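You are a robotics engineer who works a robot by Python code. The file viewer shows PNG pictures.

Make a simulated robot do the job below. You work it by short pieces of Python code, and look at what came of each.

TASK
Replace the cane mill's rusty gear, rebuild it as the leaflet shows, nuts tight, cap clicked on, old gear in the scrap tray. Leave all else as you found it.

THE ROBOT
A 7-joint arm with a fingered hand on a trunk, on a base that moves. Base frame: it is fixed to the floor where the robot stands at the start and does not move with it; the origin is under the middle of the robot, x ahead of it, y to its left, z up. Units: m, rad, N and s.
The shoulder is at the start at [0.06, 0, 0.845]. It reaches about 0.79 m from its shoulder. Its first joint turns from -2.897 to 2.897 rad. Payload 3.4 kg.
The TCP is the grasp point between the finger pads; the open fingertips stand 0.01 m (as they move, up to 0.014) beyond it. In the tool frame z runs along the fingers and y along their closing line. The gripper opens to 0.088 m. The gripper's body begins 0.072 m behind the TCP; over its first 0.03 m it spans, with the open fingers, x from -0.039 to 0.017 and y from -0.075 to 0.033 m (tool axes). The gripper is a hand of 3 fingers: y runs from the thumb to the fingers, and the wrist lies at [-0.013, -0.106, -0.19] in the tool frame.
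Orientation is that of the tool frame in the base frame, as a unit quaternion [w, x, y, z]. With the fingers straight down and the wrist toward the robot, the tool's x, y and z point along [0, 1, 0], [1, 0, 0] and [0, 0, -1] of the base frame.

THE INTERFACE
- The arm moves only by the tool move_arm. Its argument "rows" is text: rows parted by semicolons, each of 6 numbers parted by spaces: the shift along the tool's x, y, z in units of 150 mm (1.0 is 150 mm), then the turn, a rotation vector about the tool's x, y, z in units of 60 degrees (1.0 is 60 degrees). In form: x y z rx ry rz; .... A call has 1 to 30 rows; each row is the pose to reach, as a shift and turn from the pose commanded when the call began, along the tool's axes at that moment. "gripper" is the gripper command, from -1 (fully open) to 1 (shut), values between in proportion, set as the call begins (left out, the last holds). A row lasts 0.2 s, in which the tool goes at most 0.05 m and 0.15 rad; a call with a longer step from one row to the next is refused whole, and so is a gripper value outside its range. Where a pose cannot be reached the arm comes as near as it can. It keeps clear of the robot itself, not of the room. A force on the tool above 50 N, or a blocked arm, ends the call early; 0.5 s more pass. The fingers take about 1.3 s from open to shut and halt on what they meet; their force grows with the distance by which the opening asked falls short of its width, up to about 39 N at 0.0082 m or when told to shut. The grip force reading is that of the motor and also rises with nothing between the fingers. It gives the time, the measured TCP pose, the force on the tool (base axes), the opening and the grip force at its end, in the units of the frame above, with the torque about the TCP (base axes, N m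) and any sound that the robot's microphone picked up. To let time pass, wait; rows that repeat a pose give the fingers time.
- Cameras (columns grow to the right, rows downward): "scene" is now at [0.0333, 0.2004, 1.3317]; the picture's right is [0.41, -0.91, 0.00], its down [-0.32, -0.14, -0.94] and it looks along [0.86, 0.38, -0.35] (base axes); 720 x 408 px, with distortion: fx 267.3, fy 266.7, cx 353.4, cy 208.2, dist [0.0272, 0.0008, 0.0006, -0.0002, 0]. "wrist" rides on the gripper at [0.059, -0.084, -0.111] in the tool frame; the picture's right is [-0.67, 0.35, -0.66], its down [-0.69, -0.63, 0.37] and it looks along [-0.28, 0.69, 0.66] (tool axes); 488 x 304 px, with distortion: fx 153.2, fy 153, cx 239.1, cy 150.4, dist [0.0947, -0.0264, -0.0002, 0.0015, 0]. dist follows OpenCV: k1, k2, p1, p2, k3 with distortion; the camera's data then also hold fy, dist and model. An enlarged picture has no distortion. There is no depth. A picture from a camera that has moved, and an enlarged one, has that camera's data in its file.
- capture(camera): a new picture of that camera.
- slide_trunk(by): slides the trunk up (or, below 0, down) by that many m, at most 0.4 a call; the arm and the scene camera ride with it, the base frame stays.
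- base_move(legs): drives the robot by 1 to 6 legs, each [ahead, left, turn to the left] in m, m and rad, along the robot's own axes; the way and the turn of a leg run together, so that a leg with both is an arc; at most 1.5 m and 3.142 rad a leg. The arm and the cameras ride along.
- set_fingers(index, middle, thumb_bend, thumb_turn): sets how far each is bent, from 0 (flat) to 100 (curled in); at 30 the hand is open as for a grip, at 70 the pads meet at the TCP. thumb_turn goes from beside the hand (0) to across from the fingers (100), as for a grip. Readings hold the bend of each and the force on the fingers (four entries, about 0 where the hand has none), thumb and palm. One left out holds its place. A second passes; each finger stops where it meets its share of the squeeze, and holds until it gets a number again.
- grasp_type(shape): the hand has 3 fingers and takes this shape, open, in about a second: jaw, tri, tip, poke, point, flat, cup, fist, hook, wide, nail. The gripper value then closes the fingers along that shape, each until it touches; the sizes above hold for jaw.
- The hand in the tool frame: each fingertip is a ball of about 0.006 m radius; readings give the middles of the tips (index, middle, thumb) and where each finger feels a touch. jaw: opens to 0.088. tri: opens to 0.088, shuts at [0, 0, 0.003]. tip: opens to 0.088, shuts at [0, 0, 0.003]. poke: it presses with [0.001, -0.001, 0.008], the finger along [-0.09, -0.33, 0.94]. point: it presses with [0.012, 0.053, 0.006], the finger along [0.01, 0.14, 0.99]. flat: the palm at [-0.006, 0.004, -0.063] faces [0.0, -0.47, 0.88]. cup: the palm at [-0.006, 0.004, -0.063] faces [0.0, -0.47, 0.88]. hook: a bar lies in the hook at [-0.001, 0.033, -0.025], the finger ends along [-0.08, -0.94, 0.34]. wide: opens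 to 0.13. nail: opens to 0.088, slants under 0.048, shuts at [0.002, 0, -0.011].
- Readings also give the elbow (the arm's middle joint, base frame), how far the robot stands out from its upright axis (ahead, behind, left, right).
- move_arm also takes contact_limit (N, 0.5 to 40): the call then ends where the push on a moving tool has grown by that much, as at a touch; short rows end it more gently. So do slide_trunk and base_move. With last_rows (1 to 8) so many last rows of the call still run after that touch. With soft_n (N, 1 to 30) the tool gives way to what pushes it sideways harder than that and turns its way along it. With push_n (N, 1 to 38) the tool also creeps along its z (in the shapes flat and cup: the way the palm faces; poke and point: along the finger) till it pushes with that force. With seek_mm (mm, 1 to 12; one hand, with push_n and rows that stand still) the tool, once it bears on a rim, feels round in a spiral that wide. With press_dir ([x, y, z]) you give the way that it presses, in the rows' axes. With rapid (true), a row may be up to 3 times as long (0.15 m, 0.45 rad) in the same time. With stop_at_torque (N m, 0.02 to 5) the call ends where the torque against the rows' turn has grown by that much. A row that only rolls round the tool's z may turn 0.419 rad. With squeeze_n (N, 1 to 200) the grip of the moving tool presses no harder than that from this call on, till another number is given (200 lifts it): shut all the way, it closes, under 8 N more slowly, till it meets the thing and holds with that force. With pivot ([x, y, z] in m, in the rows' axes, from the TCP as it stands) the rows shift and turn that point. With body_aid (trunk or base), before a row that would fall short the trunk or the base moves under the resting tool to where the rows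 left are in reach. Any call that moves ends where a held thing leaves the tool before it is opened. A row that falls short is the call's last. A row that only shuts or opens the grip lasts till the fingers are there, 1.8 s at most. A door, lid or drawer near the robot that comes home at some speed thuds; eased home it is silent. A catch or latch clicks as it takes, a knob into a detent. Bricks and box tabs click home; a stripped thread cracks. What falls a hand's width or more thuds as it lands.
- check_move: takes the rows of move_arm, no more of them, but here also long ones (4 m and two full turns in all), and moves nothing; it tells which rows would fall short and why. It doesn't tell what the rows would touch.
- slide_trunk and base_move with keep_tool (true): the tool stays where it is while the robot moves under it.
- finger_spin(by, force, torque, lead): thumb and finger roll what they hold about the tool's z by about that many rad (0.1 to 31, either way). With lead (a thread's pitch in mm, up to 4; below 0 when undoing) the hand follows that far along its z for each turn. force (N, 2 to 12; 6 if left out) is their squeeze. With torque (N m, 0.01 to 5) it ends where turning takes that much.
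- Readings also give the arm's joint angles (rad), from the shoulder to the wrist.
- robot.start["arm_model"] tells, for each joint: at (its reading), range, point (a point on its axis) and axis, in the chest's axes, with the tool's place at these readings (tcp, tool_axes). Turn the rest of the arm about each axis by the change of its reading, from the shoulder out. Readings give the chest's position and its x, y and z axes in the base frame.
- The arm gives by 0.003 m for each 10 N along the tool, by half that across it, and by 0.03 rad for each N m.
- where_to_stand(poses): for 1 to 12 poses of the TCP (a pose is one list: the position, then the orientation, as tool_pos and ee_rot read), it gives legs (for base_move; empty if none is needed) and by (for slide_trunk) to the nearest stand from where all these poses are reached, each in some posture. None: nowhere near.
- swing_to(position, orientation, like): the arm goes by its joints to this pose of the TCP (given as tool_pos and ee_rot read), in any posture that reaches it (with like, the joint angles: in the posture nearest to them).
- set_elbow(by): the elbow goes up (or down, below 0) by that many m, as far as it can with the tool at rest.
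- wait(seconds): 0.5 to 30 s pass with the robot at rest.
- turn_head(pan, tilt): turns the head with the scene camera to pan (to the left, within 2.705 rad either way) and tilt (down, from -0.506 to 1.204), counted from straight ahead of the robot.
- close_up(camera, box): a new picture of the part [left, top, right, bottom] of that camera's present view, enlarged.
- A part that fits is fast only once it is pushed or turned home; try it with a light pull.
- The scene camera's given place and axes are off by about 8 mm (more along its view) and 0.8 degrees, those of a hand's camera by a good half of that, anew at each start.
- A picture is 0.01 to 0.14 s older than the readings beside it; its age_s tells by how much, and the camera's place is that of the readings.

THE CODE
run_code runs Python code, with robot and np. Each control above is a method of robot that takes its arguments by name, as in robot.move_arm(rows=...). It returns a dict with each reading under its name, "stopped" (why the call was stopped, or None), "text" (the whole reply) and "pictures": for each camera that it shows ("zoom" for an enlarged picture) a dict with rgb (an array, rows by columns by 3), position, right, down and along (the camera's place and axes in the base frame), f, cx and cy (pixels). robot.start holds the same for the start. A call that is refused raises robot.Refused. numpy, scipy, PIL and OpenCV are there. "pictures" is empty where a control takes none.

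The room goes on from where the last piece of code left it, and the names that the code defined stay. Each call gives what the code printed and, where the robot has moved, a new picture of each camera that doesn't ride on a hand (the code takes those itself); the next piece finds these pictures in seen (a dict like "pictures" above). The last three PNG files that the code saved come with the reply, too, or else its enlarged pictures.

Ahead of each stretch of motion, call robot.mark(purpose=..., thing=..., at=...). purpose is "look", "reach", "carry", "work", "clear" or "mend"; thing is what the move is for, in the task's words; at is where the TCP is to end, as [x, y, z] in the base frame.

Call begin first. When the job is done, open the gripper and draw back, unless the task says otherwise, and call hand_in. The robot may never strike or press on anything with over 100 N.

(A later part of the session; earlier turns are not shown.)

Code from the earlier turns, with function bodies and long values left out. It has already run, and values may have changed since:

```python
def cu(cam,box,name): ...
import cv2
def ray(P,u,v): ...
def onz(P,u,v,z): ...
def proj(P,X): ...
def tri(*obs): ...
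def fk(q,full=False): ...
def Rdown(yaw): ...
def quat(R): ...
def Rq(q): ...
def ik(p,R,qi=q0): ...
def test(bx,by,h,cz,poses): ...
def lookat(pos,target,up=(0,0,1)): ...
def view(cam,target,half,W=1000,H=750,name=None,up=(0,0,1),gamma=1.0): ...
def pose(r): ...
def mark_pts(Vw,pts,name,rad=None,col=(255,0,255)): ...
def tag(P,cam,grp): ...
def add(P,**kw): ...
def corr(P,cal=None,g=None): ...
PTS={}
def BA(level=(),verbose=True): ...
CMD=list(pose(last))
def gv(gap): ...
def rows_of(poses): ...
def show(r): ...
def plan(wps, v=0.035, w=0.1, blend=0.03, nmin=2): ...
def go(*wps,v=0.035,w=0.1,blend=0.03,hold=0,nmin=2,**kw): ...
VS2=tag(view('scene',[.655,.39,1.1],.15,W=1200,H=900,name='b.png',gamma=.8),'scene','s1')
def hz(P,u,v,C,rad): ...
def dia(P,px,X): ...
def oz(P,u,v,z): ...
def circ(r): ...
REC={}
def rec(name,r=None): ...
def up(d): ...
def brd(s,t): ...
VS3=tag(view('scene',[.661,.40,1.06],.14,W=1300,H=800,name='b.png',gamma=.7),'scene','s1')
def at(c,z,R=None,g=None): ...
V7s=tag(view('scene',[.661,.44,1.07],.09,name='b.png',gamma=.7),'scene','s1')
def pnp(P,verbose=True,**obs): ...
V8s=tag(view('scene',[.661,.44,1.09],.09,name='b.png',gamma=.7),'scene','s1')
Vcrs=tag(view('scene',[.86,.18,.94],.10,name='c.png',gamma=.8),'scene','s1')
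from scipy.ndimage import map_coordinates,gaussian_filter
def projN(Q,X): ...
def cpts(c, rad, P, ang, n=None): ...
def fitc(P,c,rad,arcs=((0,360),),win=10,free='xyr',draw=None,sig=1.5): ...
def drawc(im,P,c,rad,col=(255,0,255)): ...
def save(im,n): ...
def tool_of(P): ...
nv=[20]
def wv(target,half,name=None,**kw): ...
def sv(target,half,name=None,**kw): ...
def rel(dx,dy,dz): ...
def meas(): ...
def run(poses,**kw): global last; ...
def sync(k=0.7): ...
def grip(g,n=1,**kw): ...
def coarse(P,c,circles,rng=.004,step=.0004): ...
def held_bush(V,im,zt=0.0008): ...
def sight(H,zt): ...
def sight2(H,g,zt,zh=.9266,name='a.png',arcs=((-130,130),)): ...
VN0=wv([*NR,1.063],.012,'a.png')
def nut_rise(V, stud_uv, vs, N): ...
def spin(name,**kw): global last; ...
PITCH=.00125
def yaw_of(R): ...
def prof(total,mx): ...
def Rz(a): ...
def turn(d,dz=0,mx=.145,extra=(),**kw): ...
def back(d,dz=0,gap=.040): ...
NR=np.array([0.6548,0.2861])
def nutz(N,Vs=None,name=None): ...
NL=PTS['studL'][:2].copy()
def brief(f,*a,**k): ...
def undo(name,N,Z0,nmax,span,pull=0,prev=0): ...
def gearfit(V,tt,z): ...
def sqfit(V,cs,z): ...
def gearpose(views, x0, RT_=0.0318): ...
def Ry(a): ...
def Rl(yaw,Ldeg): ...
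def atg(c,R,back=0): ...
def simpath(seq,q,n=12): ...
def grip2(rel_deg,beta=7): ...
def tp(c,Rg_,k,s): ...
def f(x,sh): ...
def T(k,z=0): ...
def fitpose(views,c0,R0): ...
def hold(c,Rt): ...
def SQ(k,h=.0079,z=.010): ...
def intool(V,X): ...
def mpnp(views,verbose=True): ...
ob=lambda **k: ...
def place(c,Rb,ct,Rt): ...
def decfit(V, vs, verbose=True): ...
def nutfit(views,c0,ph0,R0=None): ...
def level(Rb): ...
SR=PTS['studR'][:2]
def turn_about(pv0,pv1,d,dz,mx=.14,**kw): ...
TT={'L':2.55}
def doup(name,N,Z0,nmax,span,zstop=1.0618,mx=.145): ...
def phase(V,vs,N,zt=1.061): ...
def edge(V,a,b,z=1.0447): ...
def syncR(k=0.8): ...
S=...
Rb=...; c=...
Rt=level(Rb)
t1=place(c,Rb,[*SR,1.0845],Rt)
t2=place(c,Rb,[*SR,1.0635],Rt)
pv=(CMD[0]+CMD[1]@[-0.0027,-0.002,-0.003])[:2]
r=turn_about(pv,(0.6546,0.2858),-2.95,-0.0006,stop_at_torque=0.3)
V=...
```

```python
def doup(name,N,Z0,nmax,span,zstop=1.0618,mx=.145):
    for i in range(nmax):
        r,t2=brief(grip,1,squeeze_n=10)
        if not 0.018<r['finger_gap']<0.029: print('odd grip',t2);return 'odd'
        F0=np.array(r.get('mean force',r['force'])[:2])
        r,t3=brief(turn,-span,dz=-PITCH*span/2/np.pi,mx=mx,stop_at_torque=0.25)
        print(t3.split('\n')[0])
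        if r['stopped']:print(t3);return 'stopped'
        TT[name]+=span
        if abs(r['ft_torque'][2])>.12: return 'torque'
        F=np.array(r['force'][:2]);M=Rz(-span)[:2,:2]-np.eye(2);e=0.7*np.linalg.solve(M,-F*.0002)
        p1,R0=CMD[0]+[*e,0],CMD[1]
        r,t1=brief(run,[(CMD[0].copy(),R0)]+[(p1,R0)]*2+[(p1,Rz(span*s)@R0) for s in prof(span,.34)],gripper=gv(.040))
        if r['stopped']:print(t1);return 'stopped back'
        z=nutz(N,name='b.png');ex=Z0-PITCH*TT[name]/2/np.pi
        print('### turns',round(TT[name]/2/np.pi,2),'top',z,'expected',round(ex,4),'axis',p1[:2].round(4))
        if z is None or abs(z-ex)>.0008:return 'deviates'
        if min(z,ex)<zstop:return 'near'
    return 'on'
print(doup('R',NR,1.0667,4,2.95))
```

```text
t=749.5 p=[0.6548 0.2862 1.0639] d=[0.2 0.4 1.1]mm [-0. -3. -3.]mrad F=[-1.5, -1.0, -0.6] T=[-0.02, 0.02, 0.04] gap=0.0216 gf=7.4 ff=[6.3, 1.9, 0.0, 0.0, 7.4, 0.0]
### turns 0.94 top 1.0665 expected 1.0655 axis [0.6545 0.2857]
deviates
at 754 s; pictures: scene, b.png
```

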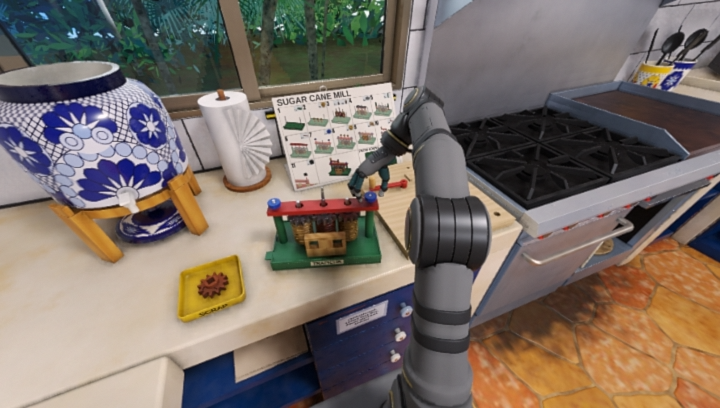

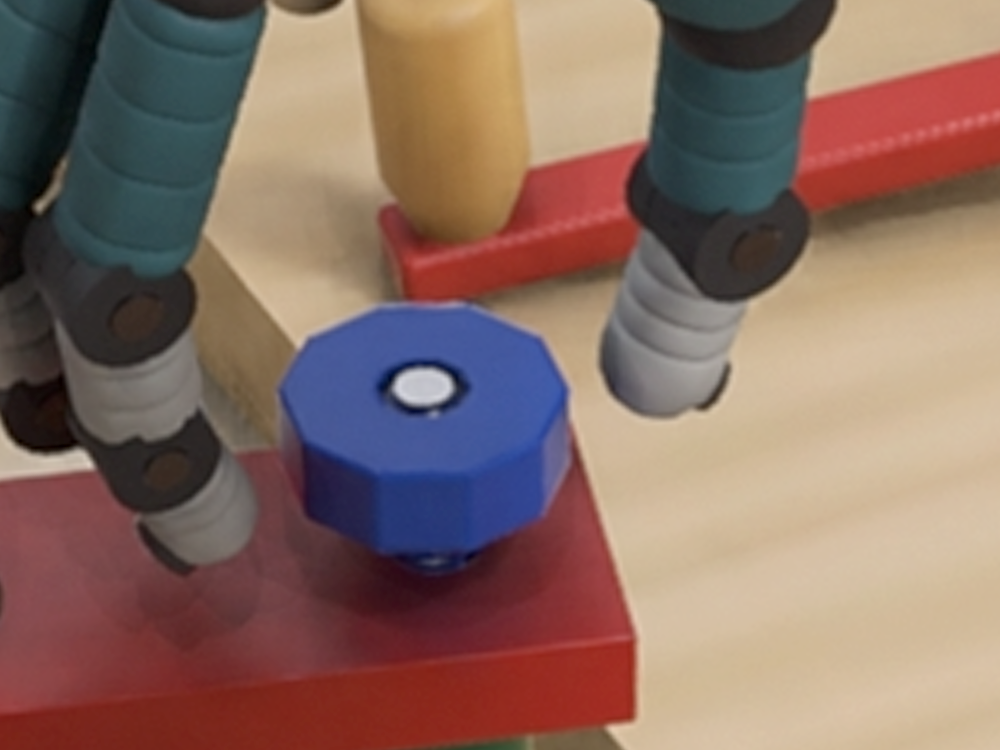

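```python
def nutz(N,Vs=None,name=None):
    if Vs is None: Vs=sv([*N,1.066],.05,name)
    a=Vs['rgb'].astype(float);Q=corr(Vs);u=int(proj(Q,[*N,1.066])[0])
    m=((a[...,2]>1.15*a[...,0])&(a[...,2]>1.3*a[...,1])).astype('u1');m=cv2.morphologyEx(m,cv2.MORPH_OPEN,np.ones((15,15),'u1'))
    tops=[];bots=[]
    for c in list(range(u-100,u-64,4))+list(range(u+64,u+100,4)):
        w=np.nonzero(m[:,c])[0]
        if len(w):tops.append(w.min());bots.append(w.max())
    if not tops: return None
    return round(hz(Vs,u,(np.mean(tops)+np.mean(bots))/2,N,0)+.005,4)
zR=nutz(NR);zL=nutz(NL);print(zR,zL)
Z0R=zR+PITCH*TT['R']/2/np.pi
print(doup('R',NR,Z0R,5,2.95,zstop=zL+0.0009))
```

```text
1.0645 1.0602
t=760.4 p=[0.6551 0.2854 1.063 ] d=[ 0.6 -0.4  0.8]mm [ 0. -0. -3.]mrad F=[-1.7, -3.1, 1.4] T=[-0.01, -0.02, 0.04] gap=0.0203 gf=10.0 ff=[9.3, 3.5, 0.0, 0.1, 10.9, 0.0]
### turns 1.41 top 1.0639 expected 1.0639 axis [0.6543 0.2855]
t=772.7 p=[0.6562 0.2857 1.0624] d=[1.8 0.1 0.7]mm [ 0. -2. -1.]mrad F=[-0.1, -0.7, -1.0] T=[0.02, -0.03, 0.05] gap=0.0206 gf=10.0 ff=[7.8, 6.3, 0.1, 0.0, 9.7, 0.0]
### turns 1.88 top 1.0635 expected 1.0633 axis [0.6543 0.2855]
t=784.1 p=[0.6546 0.2854 1.0611] d=[ 0.3 -0.1  0.1]mm [-2. -5. -3.]mrad F=[1.2, -2.2, 0.8] T=[0.0, 0.02, 0.03] gap=0.0215 gf=10.7 ff=[7.7, 3.6, 0.0, 0.0, 8.9, 0.1]
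### turns 2.35 top 1.0627 expected 1.0627 axis [0.6544 0.2853]
t=795.1 p=[0.6552 0.2843 1.0598] d=[ 0.8 -1.  -0.7]mm [-0. -7.  1.]mrad F=[0.8, -2.4, 0.7] T=[0.01, 0.0, 0.03] gap=0.0208 gf=9.7 ff=[8.4, 3.7, 0.0, 0.1, 9.3, 0.0]
### turns 2.82 top 1.062 expected 1.0622 axis [0.6544 0.2852]
t=806.2 p=[0.6556 0.2864 1.0596] d=[ 1.2  1.2 -0.2]mm [-0. -2.  0.]mrad F=[1.5, -1.3, 1.1] T=[-0.01, 0.04, 0.0] gap=0.023 gf=10.4 ff=[8.0, 5.1, 0.0, 0.0, 8.0, 0.0]
### turns 3.29 top 1.0616 expected 1.0616 axis [0.6545 0.285 ]
on
at 810 s; pictures: scene, b.png
```

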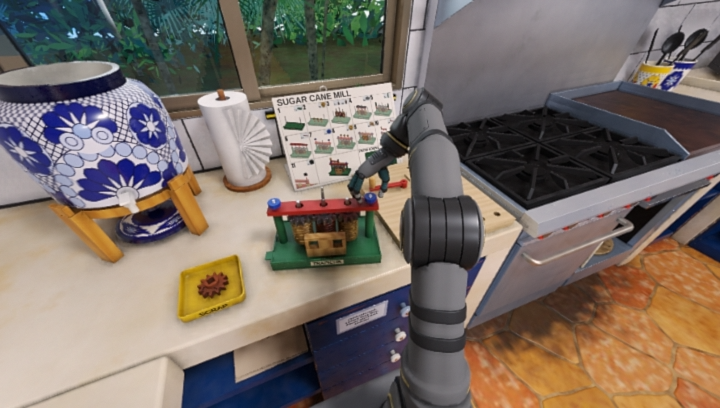

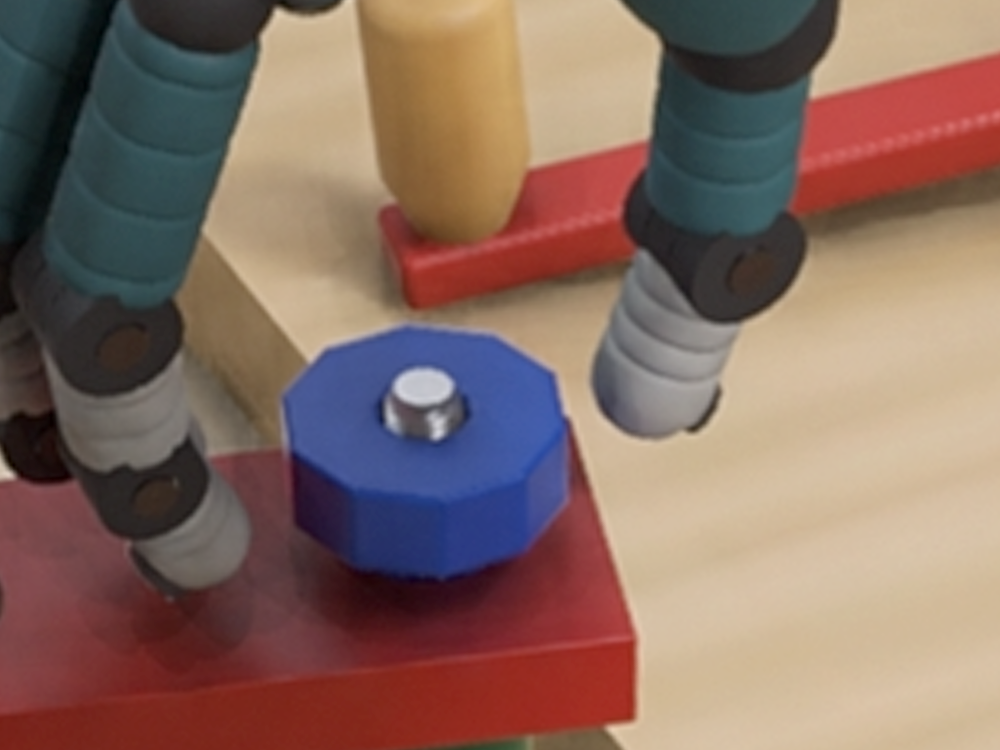

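```python
print(doup('R',NR,Z0R,2,2.95,zstop=zL+0.0004))
V0=wv([*NR,1.06],0.04,'w0.png')
```

```text
t=817.1 p=[0.6549 0.2847 1.0594] d=[ 0.4 -0.4  0.1]mm [-3. -6. -0.]mrad F=[-2.4, -2.4, -0.6] T=[-0.01, 0.04, 0.0] gap=0.0216 gf=10.1 ff=[6.9, 3.5, 0.0, 0.0, 8.7, 0.0]
### turns 3.76 top 1.0609 expected 1.061 axis [0.6544 0.2849]
t=828.2 p=[0.6559 0.2852 1.0594] d=[1.6 0.3 0.7]mm [-2. -1. -2.]mrad F=[3.9, -1.0, -0.7] T=[-0.06, -0.01, 0.14] gap=0.0219 gf=9.5 ff=[9.5, 4.1, 0.0, 0.0, 8.3, 0.1]
torque
at 828 s; pictures: scene, b.png, w0.png
```

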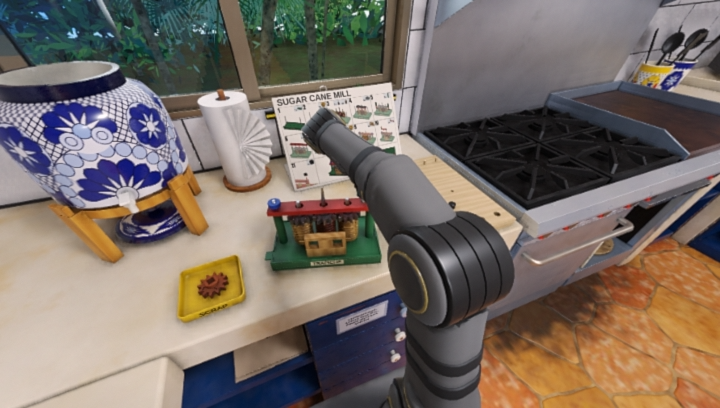

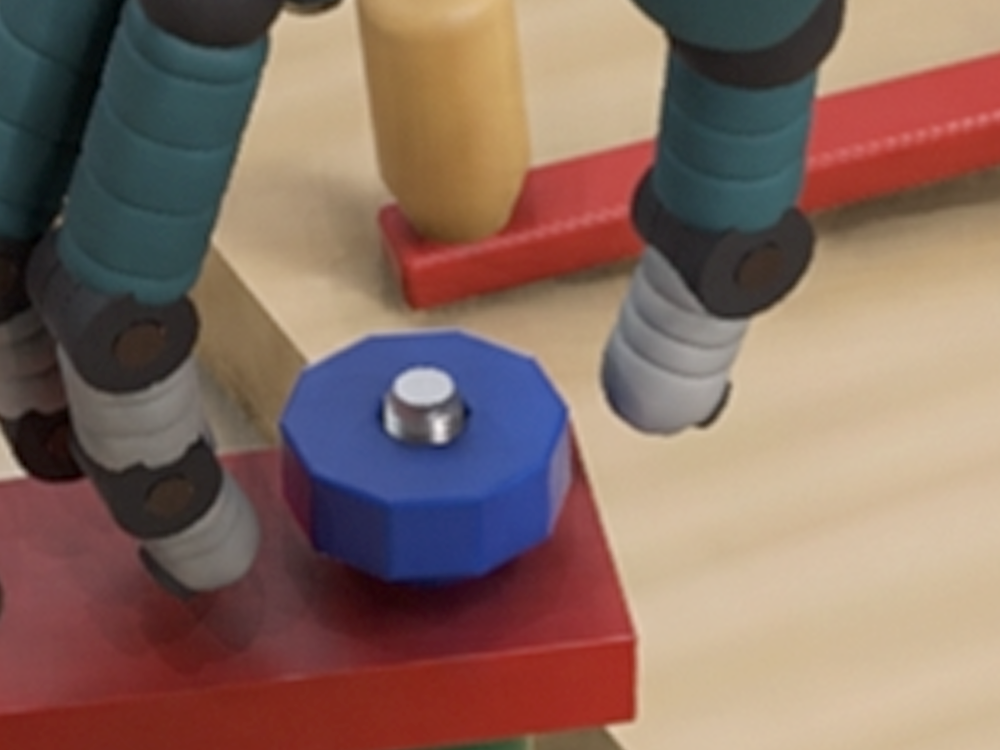

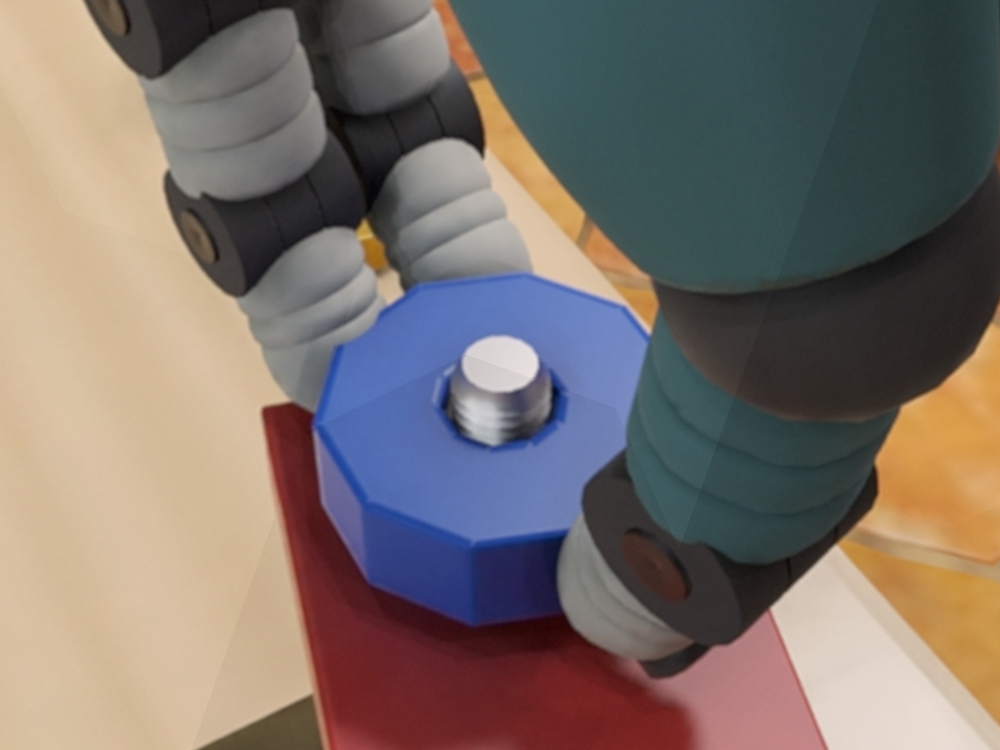

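```python
ph,cc=phase(V0,[(419,284),(527,274),(624,305),(472,544),(365,504),(313,425),(335,348)],NR);print(ph,cc)
yg=np.radians((ph+18)%36+36+2);print(yg)
p1=np.array([0.6546,0.2853,1.0586]);y0=yaw_of(CMD[1])
ps=[(CMD[0].copy(),CMD[1])]+[(p1,CMD[1])]*2+[(p1,Rdown(y0+(yg-y0)*s)) for s in prof(yg-y0,.34)]
run(ps,gripper=gv(0.040))
V0=wv([*NR,1.06],0.04,'w0.png')
r=grip(1,1,squeeze_n=22)
r=turn(-1.1,dz=-0.0001,mx=.06,stop_at_torque=0.32)
print(yaw_of(CMD[1]))
V1=wv([*NR,1.06],0.04,'w1.png')
```

```text
28.576923821995397 [0.6566 0.2865 0.0147]
0.8478272611842875
t=832.7 p=[0.6551 0.2853 1.0597] d=[0.5 0.  1.1]mm [ 1. -0. -3.]mrad F=[-0.8, -0.1, -1.1] T=[0.02, 0.03, 0.02] gap=0.0404 gf=0.0 ff=[0.0, 0.0, 0.0, 0.0, 0.0, 0.1]
t=834.2 p=[0.6553 0.2852 1.0589] d=[ 0.7 -0.1  0.3]mm [ 2.  1. -2.]mrad F=[0.08, -0.11, 0.07] T=[0.0, 0.01, 0.04] gap=0.0251 gf=15.6 ff=[5.9, 2.8, 0.0, 0.1, 8.8, 0.0]
    touch [[0.004, 0.013, 0.0026], [-0.0076, 0.0108, 0.0038], [0.0015, -0.0156, 0.0018]]
t=841.2 p=[0.6556 0.2885 1.0594] d=[1.  3.2 0.9]mm [ 1. -7.  1.]mrad F=[1.6, 2.9, -0.1] T=[0.03, -0.01, 0.3] gap=0.0195 gf=22.0 ff=[17.2, 8.9, 0.1, 0.0, 20.0, 0.0]
   STOP stopped in row 21: the torque grew by the amount asked; the commanded pose is now the measured one
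    touch [[0.004, 0.012, 0.0032], [-0.008, 0.0137, 0.0027], [0.0, -0.0153, 0.0021]]
-0.23212065548238017
at 841 s; pictures: scene, w0.png, w1.png
```

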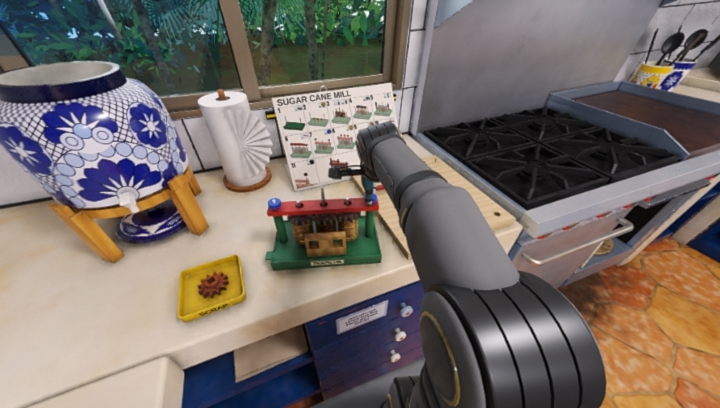

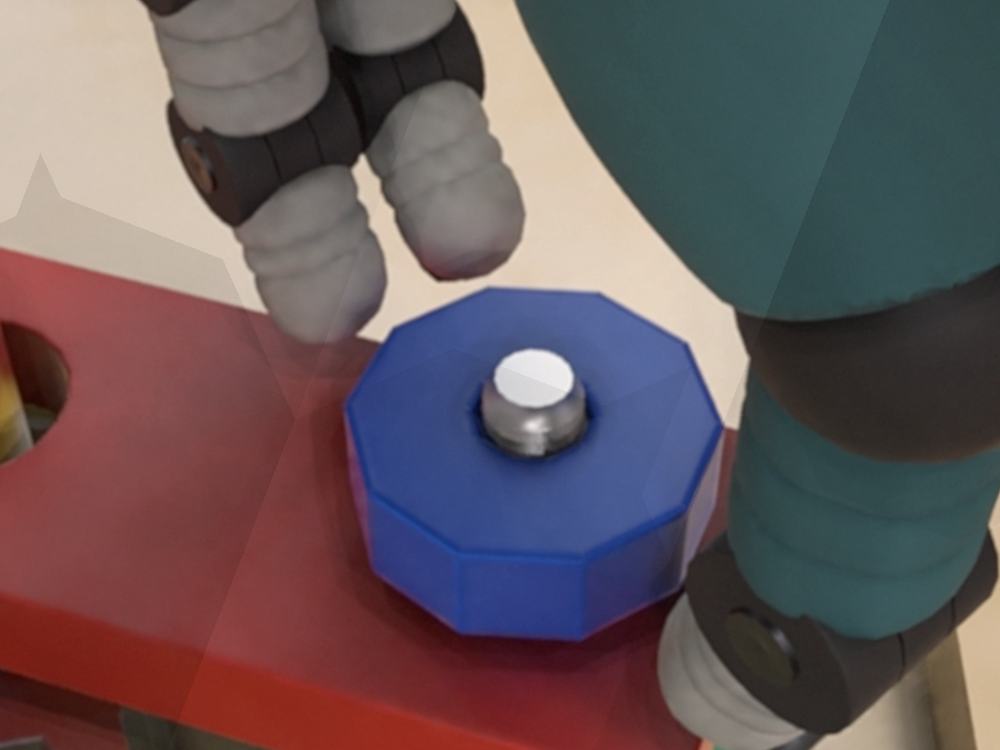

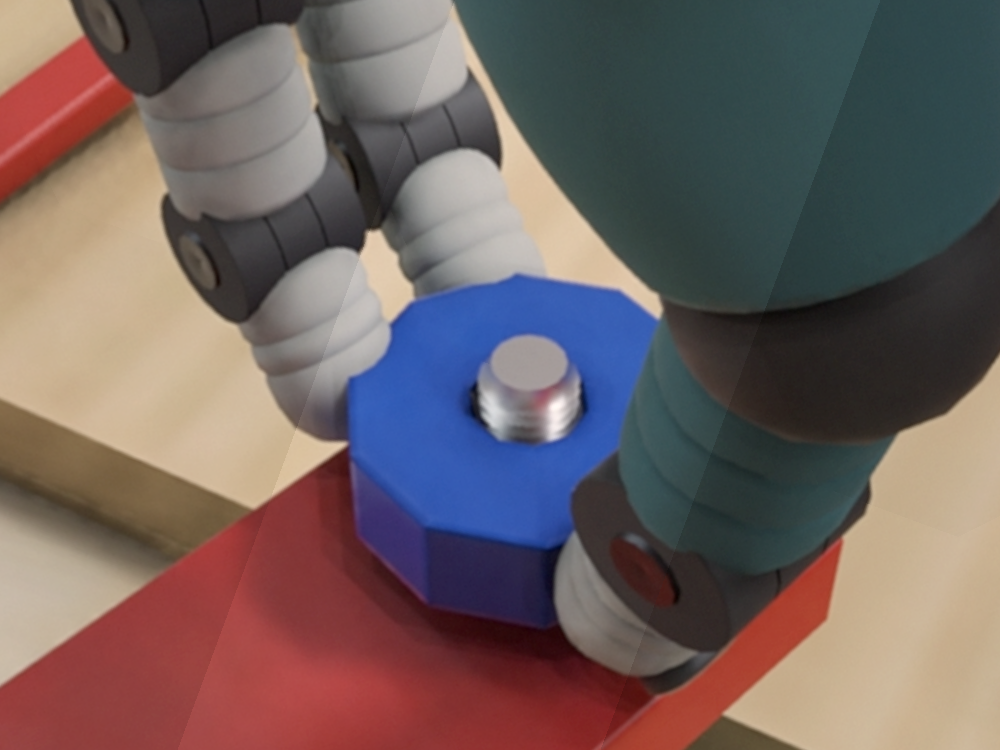

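```python
print(phase(V0,[(491,287),(599,292),(687,342),(725,425),(688,510),(584,557),(460,552),(367,491),(344,405),(392,329)],NR))
print(phase(V1,[(517,274),(619,290),(544,549),(427,529),(351,459),(351,378),(416,299)],NR))
S=sv([*NR,1.055],.04,'s1.png');S2=sv([*NL,1.055],.04,'s2.png')
```

```text
(np.float64(28.5170668503101), array([0.6528, 0.2845, 0.0148]))
(np.float64(27.937985673762164), array([0.6534, 0.2865, 0.0148]))
at 841 s; pictures: s1.png, s2.png
```

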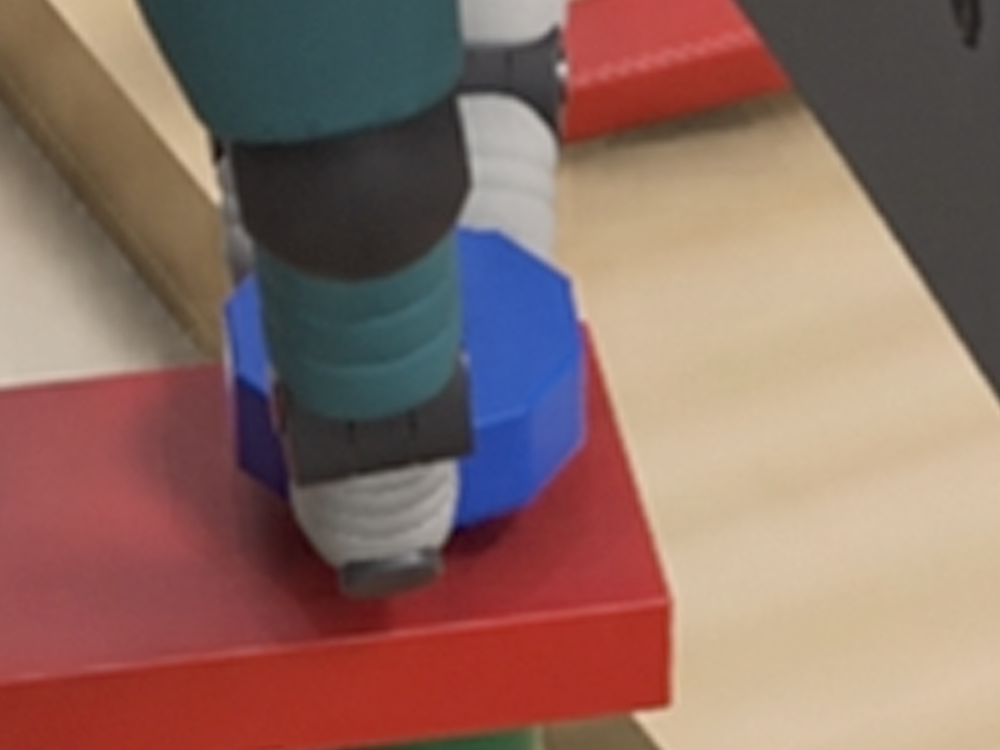

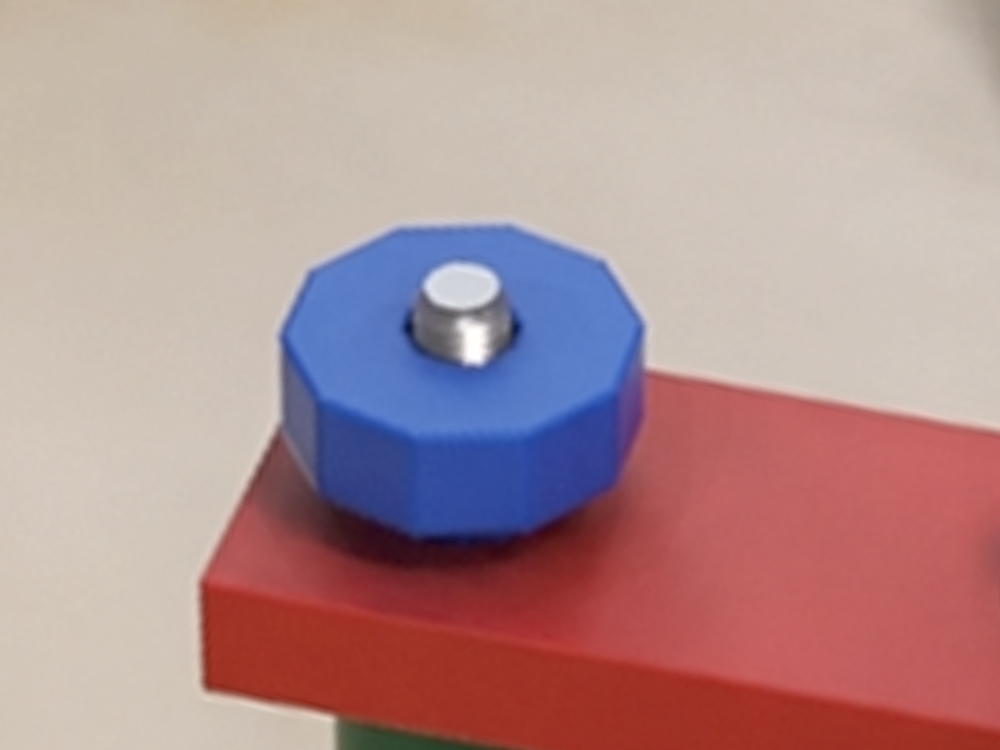

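```python
def scan(o,name,d=0):
    if isinstance(o,dict):
        if 'rgb' in o: 
            yield name,o;return
        if d<2:
            for k,v in o.items(): yield from scan(v,f'{name}[{k!r}]',d+1)
    elif isinstance(o,(list,tuple)) and d<2 and len(o)<50:
        for i,v in enumerate(o): yield from scan(v,f'{name}[{i}]',d+1)
G=dict(globals());seenid=set()
for k,v in G.items():
    if k.startswith('_') or k=='G':continue
    for n,P in scan(v,k):
        if id(P) in seenid: continue
        seenid.add(id(P))
        try:
            uv=[np.round(proj(P,[*N,1.06])) for N in (NL,NR)];H,W=P['rgb'].shape[:2]
            ins=[bool(0<u<W and 0<v_<H) for u,v_ in uv]
            if any(ins):print(n,P.get('cam'),P.get('grp'),np.round(P['position'],3),round(P['f']),ins)
        except Exception as e: pass
print(nv)
```

```text
seen['scene'] None None [0.186 0.403 1.446] 267 [True, True]
z1 scene s0 [0.033 0.2   1.332] 1689 [True, False]
z2 scene s0 [0.033 0.2   1.332] 1691 [False, True]
s0 None None [0.033 0.2   1.332] 267 [True, True]
sz3 scene s0 [0.033 0.2   1.332] 920 [False, True]
sz2 scene s0 [0.033 0.2   1.332] 918 [True, True]
V wrist w115 [0.692 0.384 1.173] 1925 [False, True]
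w1 None None [0.47  0.297 1.438] 153 [True, True]
s1 scene s1 [0.185 0.403 1.446] 267 [True, True]
S1 None None [0.185 0.403 1.446] 1067 [True, True]
S1b None None [0.185 0.403 1.446] 1608 [True, True]
W1 None None [0.47  0.297 1.438] 334 [True, True]
P scene s1 [0.186 0.403 1.445] 2002 [True, True]
VS1 scene s1 [0.185 0.403 1.446] 2464 [True, True]
VW1 wrist w1 [0.47  0.297 1.438] 1848 [True, True]
VWf wrist w1 [0.47  0.297 1.438] 875 [False, True]
VWb1 wrist w1 [0.47  0.297 1.438] 1780 [False, True]
VW2 wrist w2 [0.583 0.459 1.262] 952 [True, True]
VS2 scene s1 [0.186 0.403 1.446] 2333 [True, True]
VS3 scene s1 [0.186 0.402 1.446] 2842 [True, True]
V6 wrist w6 [0.581 0.461 1.223] 820 [True, True]
Q scene s1 [0.172 0.399 1.451] 3203 [False, True]
V7 wrist w7 [0.582 0.461 1.19 ] 805 [True, False]
V7s scene s1 [0.186 0.403 1.446] 3374 [True, False]
V8 wrist w8 [0.583 0.462 1.231] 809 [True, False]
V8s scene s1 [0.186 0.403 1.446] 3306 [True, False]
V11 wrist w11 [0.582 0.404 1.189] 891 [False, True]
Vcrs scene s1 [0.185 0.403 1.446] 4361 [False, True]
V0 wrist w117 [0.555 0.26  1.17 ] 1883 [False, True]
VN0 wrist w35 [0.574 0.352 1.203] 7255 [False, True]
Vold wrist w34 [0.574 0.352 1.203] 1438 [False, True]
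VBon wrist w49 [0.582 0.462 1.155] 639 [True, True]
VBons scene s1 [0.186 0.403 1.446] 2884 [True, True]
VBup wrist w50 [0.583 0.461 1.231] 707 [True, True]
VBups scene s1 [0.186 0.403 1.446] 2824 [True, True]
VG3s scene s1 [0.186 0.402 1.446] 3530 [True, True]
VDs scene s1 [0.186 0.403 1.446] 5037 [False, True]
S scene s1 [0.186 0.403 1.446] 7772 [False, True]
V2 wrist w100 [0.631 0.414 1.195] 1201 [True, False]
V3 wrist w93 [0.584 0.465 1.152] 1364 [True, False]
V4 wrist w94 [0.584 0.465 1.152] 2072 [False, True]
S2 scene s1 [0.186 0.403 1.446] 7897 [True, False]
V1 wrist w118 [0.586 0.364 1.17 ] 1889 [False, True]
W wrist w108 [0.622 0.602 1.169] 1131 [True, False]
[118]
at 841 s; pictures: none, as the robot has not moved
```

```python
def rewarp(P,Q):
    # picture P resampled into the frame of Q (same camera place)
    K=lambda A:np.array([[A['f'],0,A['cx']],[0,A['f'],A['cy']],[0,0,1]])
    Rm=lambda A:np.array([A['right'],A['down'],A['along']])
    H=K(Q)@Rm(Q)@Rm(P).T@np.linalg.inv(K(P))
    return cv2.warpPerspective(P['rgb'],H,Q['rgb'].shape[1::-1],flags=cv2.INTER_CUBIC)
Nw=sv([*NL,1.058],.03)
ims=[rewarp(P,Nw) for P in (VS3,V7s,V8s)]+[Nw['rgb']]
ims=[i[60:690,100:850] for i in ims]
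save(np.vstack([np.hstack(ims[:2]),np.hstack(ims[2:])]),'a.png')
Nr=sv([*NR,1.058],.03)
ims=[rewarp(P,Nr) for P in (VS3,Vcrs,VS2)]+[Nr['rgb']]
ims=[i[60:690,50:800] for i in ims]
save(np.vstack([np.hstack(ims[:2]),np.hstack(ims[2:])]),'b.png')
save(VN0['rgb'],'c.png')
```

```text
at 841 s; pictures: a.png, b.png, c.png
```

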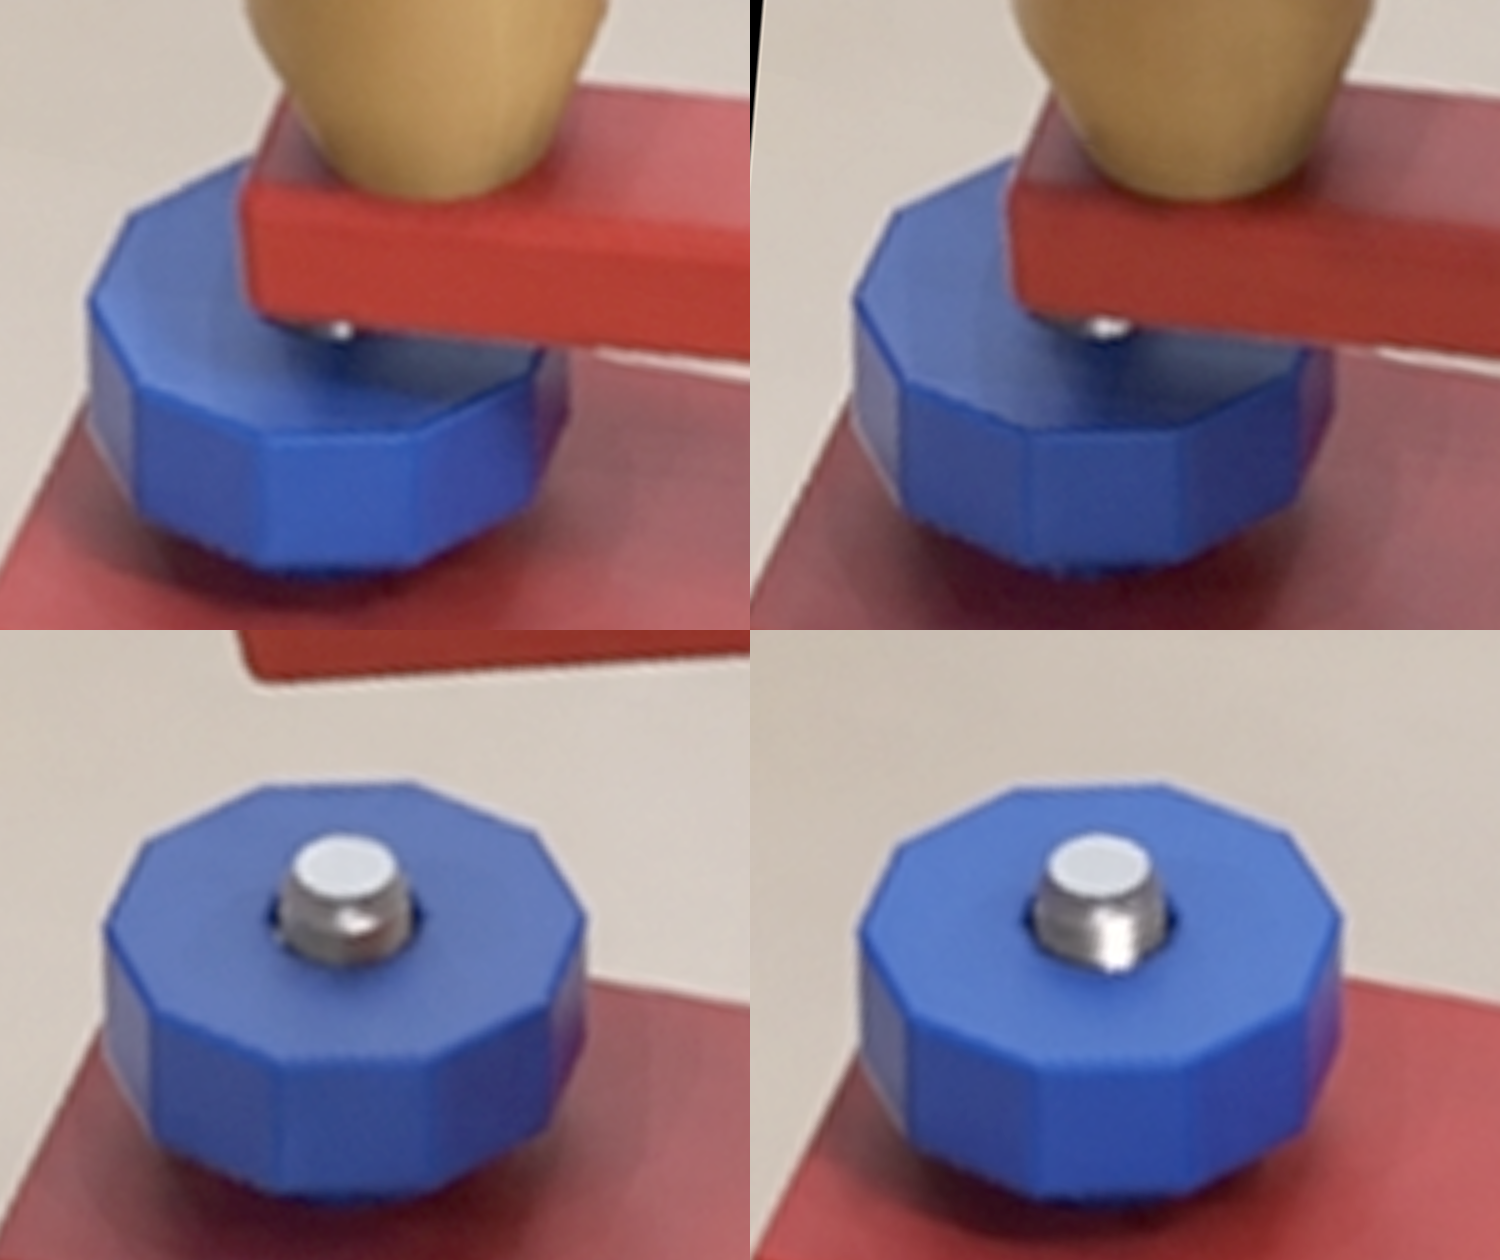

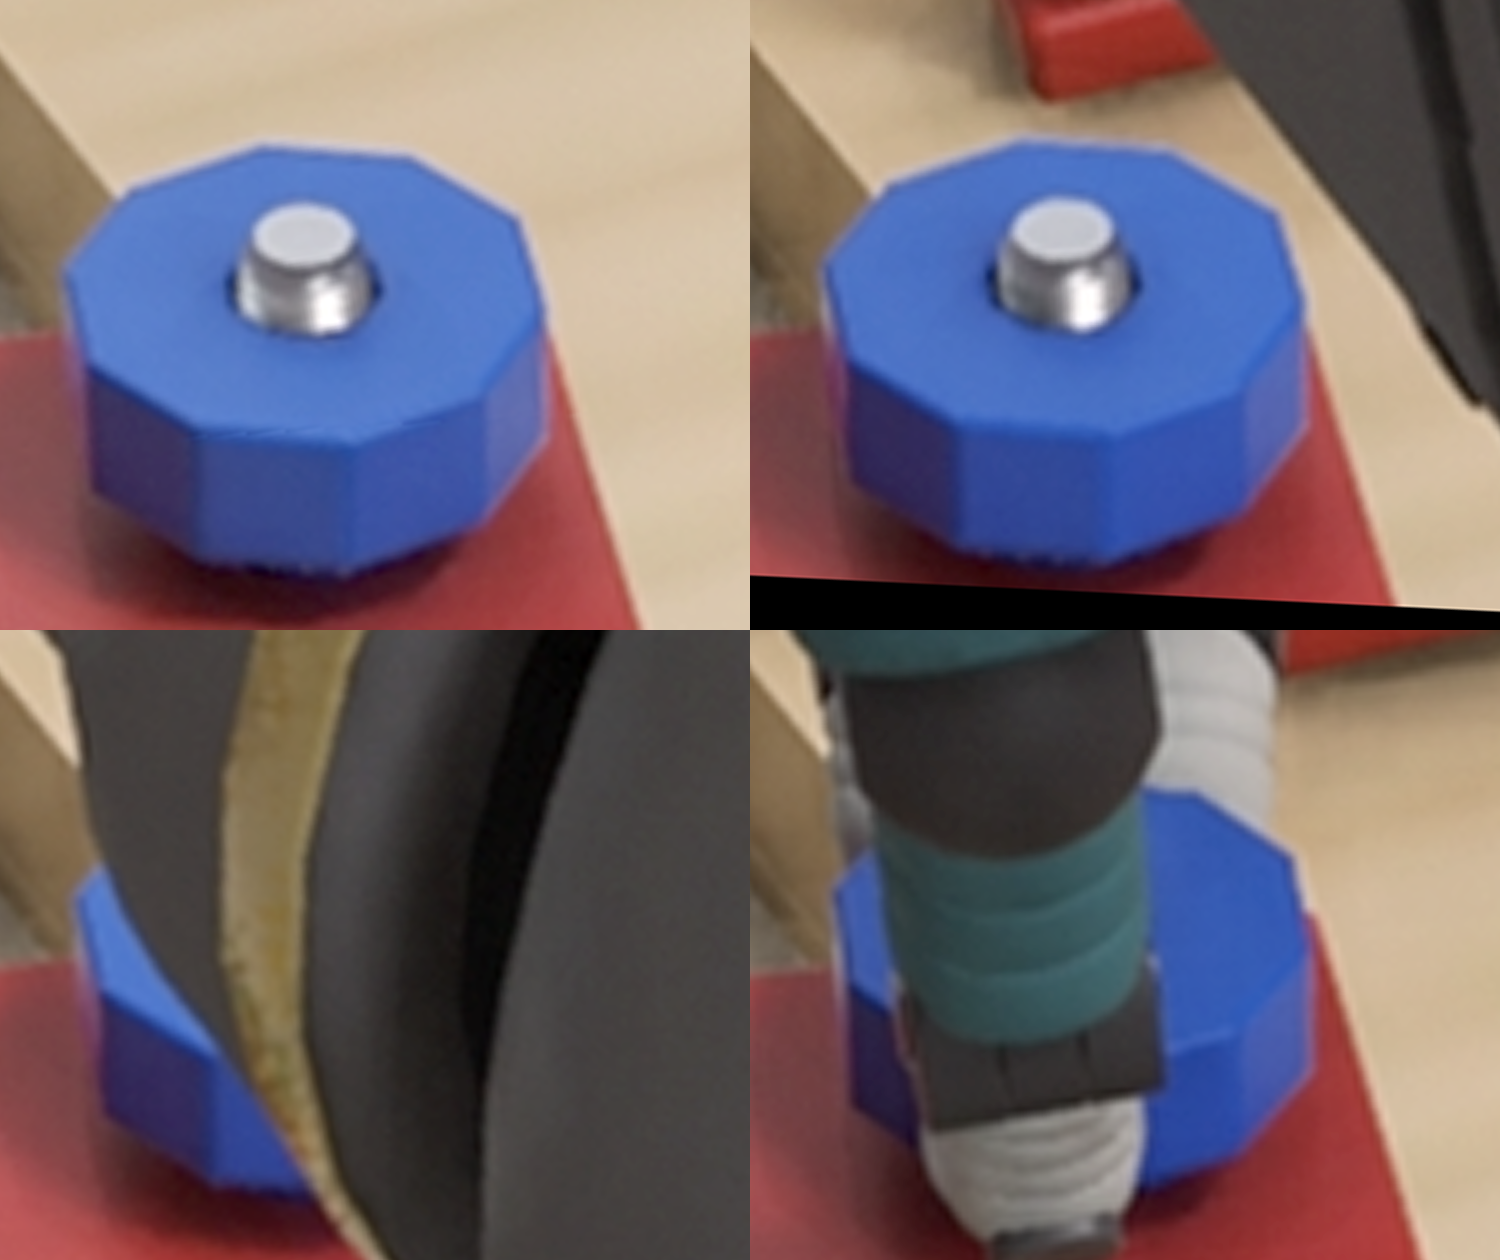

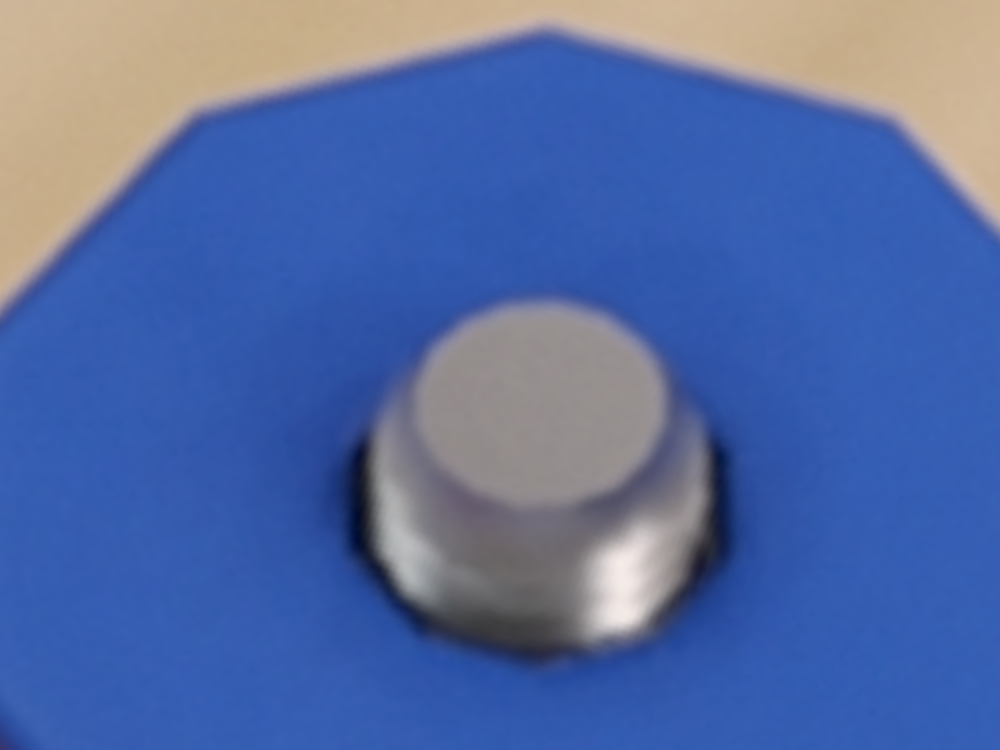

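```python
def protr(im,Q,N):
    a=gaussian_filter(im.astype(float),(1.5,1.5,0));u0,v0=proj(corr(Q),[*N,1.0648]).astype(int)
    sub=a[v0-70:v0+70,u0-90:u0+90];w=sub.min(2)
    thr=.5*(np.percentile(w,90)+np.percentile(w,30))+12
    from scipy.ndimage import label,binary_opening
    m=binary_opening(w>thr,np.ones((21,21)));lb,n=label(m);m=lb==lb[70,90]
    yy,xx=np.nonzero(m);uc=xx.mean()+u0-90
    def edge_v(u,va,vb,ch):
        pr=ch[va:vb,u];g=np.abs(np.gradient(pr));k=g.argmax();s=slice(max(0,k-4),k+5);return va+(np.arange(len(g))[s]*g[s]**2).sum()/(g[s]**2).sum()
    R=a[...,0];uc=int(round(uc))
    top=np.mean([edge_v(u,v0-60,v0-10,R) for u in range(uc-25,uc+26)])
    nb=np.mean([edge_v(u,v0-130,v0-50,R) for u in list(range(uc-60,uc+61))])
    ns=np.mean([edge_v(u,v0-110,v0-25,R) for u in list(range(uc-170,uc-100))+list(range(uc+100,uc+170))])
    return round(top-nb,2),round(top-ns,2)
print('left orig',protr(rewarp(V8s,Nw),Nw,NL),'now',protr(Nw['rgb'],Nw,NL))
print('right orig',protr(rewarp(VS3,Nr),Nr,NR),protr(rewarp(Vcrs,Nr),Nr,NR), 'px/mm',proj(Nw,[*NL,1.06])[1]-proj(Nw,[*NL,1.061])[1])
```

```text
left orig (np.float64(53.54), np.float64(26.92)) now (np.float64(50.23), np.float64(24.16))
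right orig (np.float64(55.88), np.float64(30.35)) (np.float64(54.83), np.float64(29.98)) px/mm 13.197739219638777
at 841 s; pictures: none, as the robot has not moved
```

```python
syncR(.9)
robot.mark(purpose='clear',thing='right blue nut',at=[*CMD[0][:2],1.10])
p0,R0=CMD[0].copy(),CMD[1]
run([(p0,R0)]*3+plan([(p0+[0,0,0.04],R0)],0.015),gripper=gv(0.038))
Nr=sv([*NR,1.058],.03,'s1.png')
print('right now',protr(Nr['rgb'],Nr,NR),'orig',protr(rewarp(VS3,Nr),Nr,NR),protr(rewarp(Vcrs,Nr),Nr,NR))
V=wv([*NR,1.06],0.04,'w1.png')
for k in ['bushR_on','bushR_park','bushC_on','bushC_park','bushL_on','bushL_park']: print(k,REC[k]['p'],REC[k]['cmd'][0].round(4),round(yaw_of(REC[k]['cmd'][1]),3),REC[k]['r']['finger_gap'],REC[k]['r']['gripper_force'],REC[k]['c'])
```

```text
sync [ 0.7 -6.2  0.8] [0.6555 0.2882 1.0593]
t=843.9 p=[0.6549 0.2875 1.0985] d=[-0.5 -0.6 -0.8]mm [-1.  2. -8.]mrad F=[-0.5, 0.1, 0.1] T=[-0.03, 0.01, -0.02] gap=0.0392 gf=0.1 ff=[0.1, 0.0, 0.0, 0.1, 0.0, 0.1]
right now (np.float64(53.5), np.float64(44.25)) orig (np.float64(55.93), np.float64(30.44)) (np.float64(54.83), np.float64(29.94))
bushR_on [0.659  0.3421 1.0544] [0.6591 0.3421 1.0548] -0.068 0.0223 12.1 [-0.002  0.001]
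bushR_park [0.646  0.0666 0.9361] [0.6456 0.066  0.9355] -0.068 0.0225 12.0 [-0.0027  0.0001]
bushC_on [0.6623 0.3999 1.0557] [0.6623 0.3996 1.0548] -0.068 0.0216 12.0 [-0.0034 -0.001 ]
bushC_park [0.6347 0.1201 0.9368] [0.6341 0.1212 0.9362] -0.068 0.0204 12.2 [-0.0056 -0.0013]
bushL_on [0.6656 0.4569 1.0557] [0.6656 0.456  1.0548] -0.068 0.0225 8.3 [0.0007 0.0013]
bushL_park [0.6174 0.1745 0.9366] [0.6189 0.1746 0.9356] -0.068 0.0208 9.6 [-0.0012  0.0001]
at 844 s; pictures: scene, s1.png, w1.png
```

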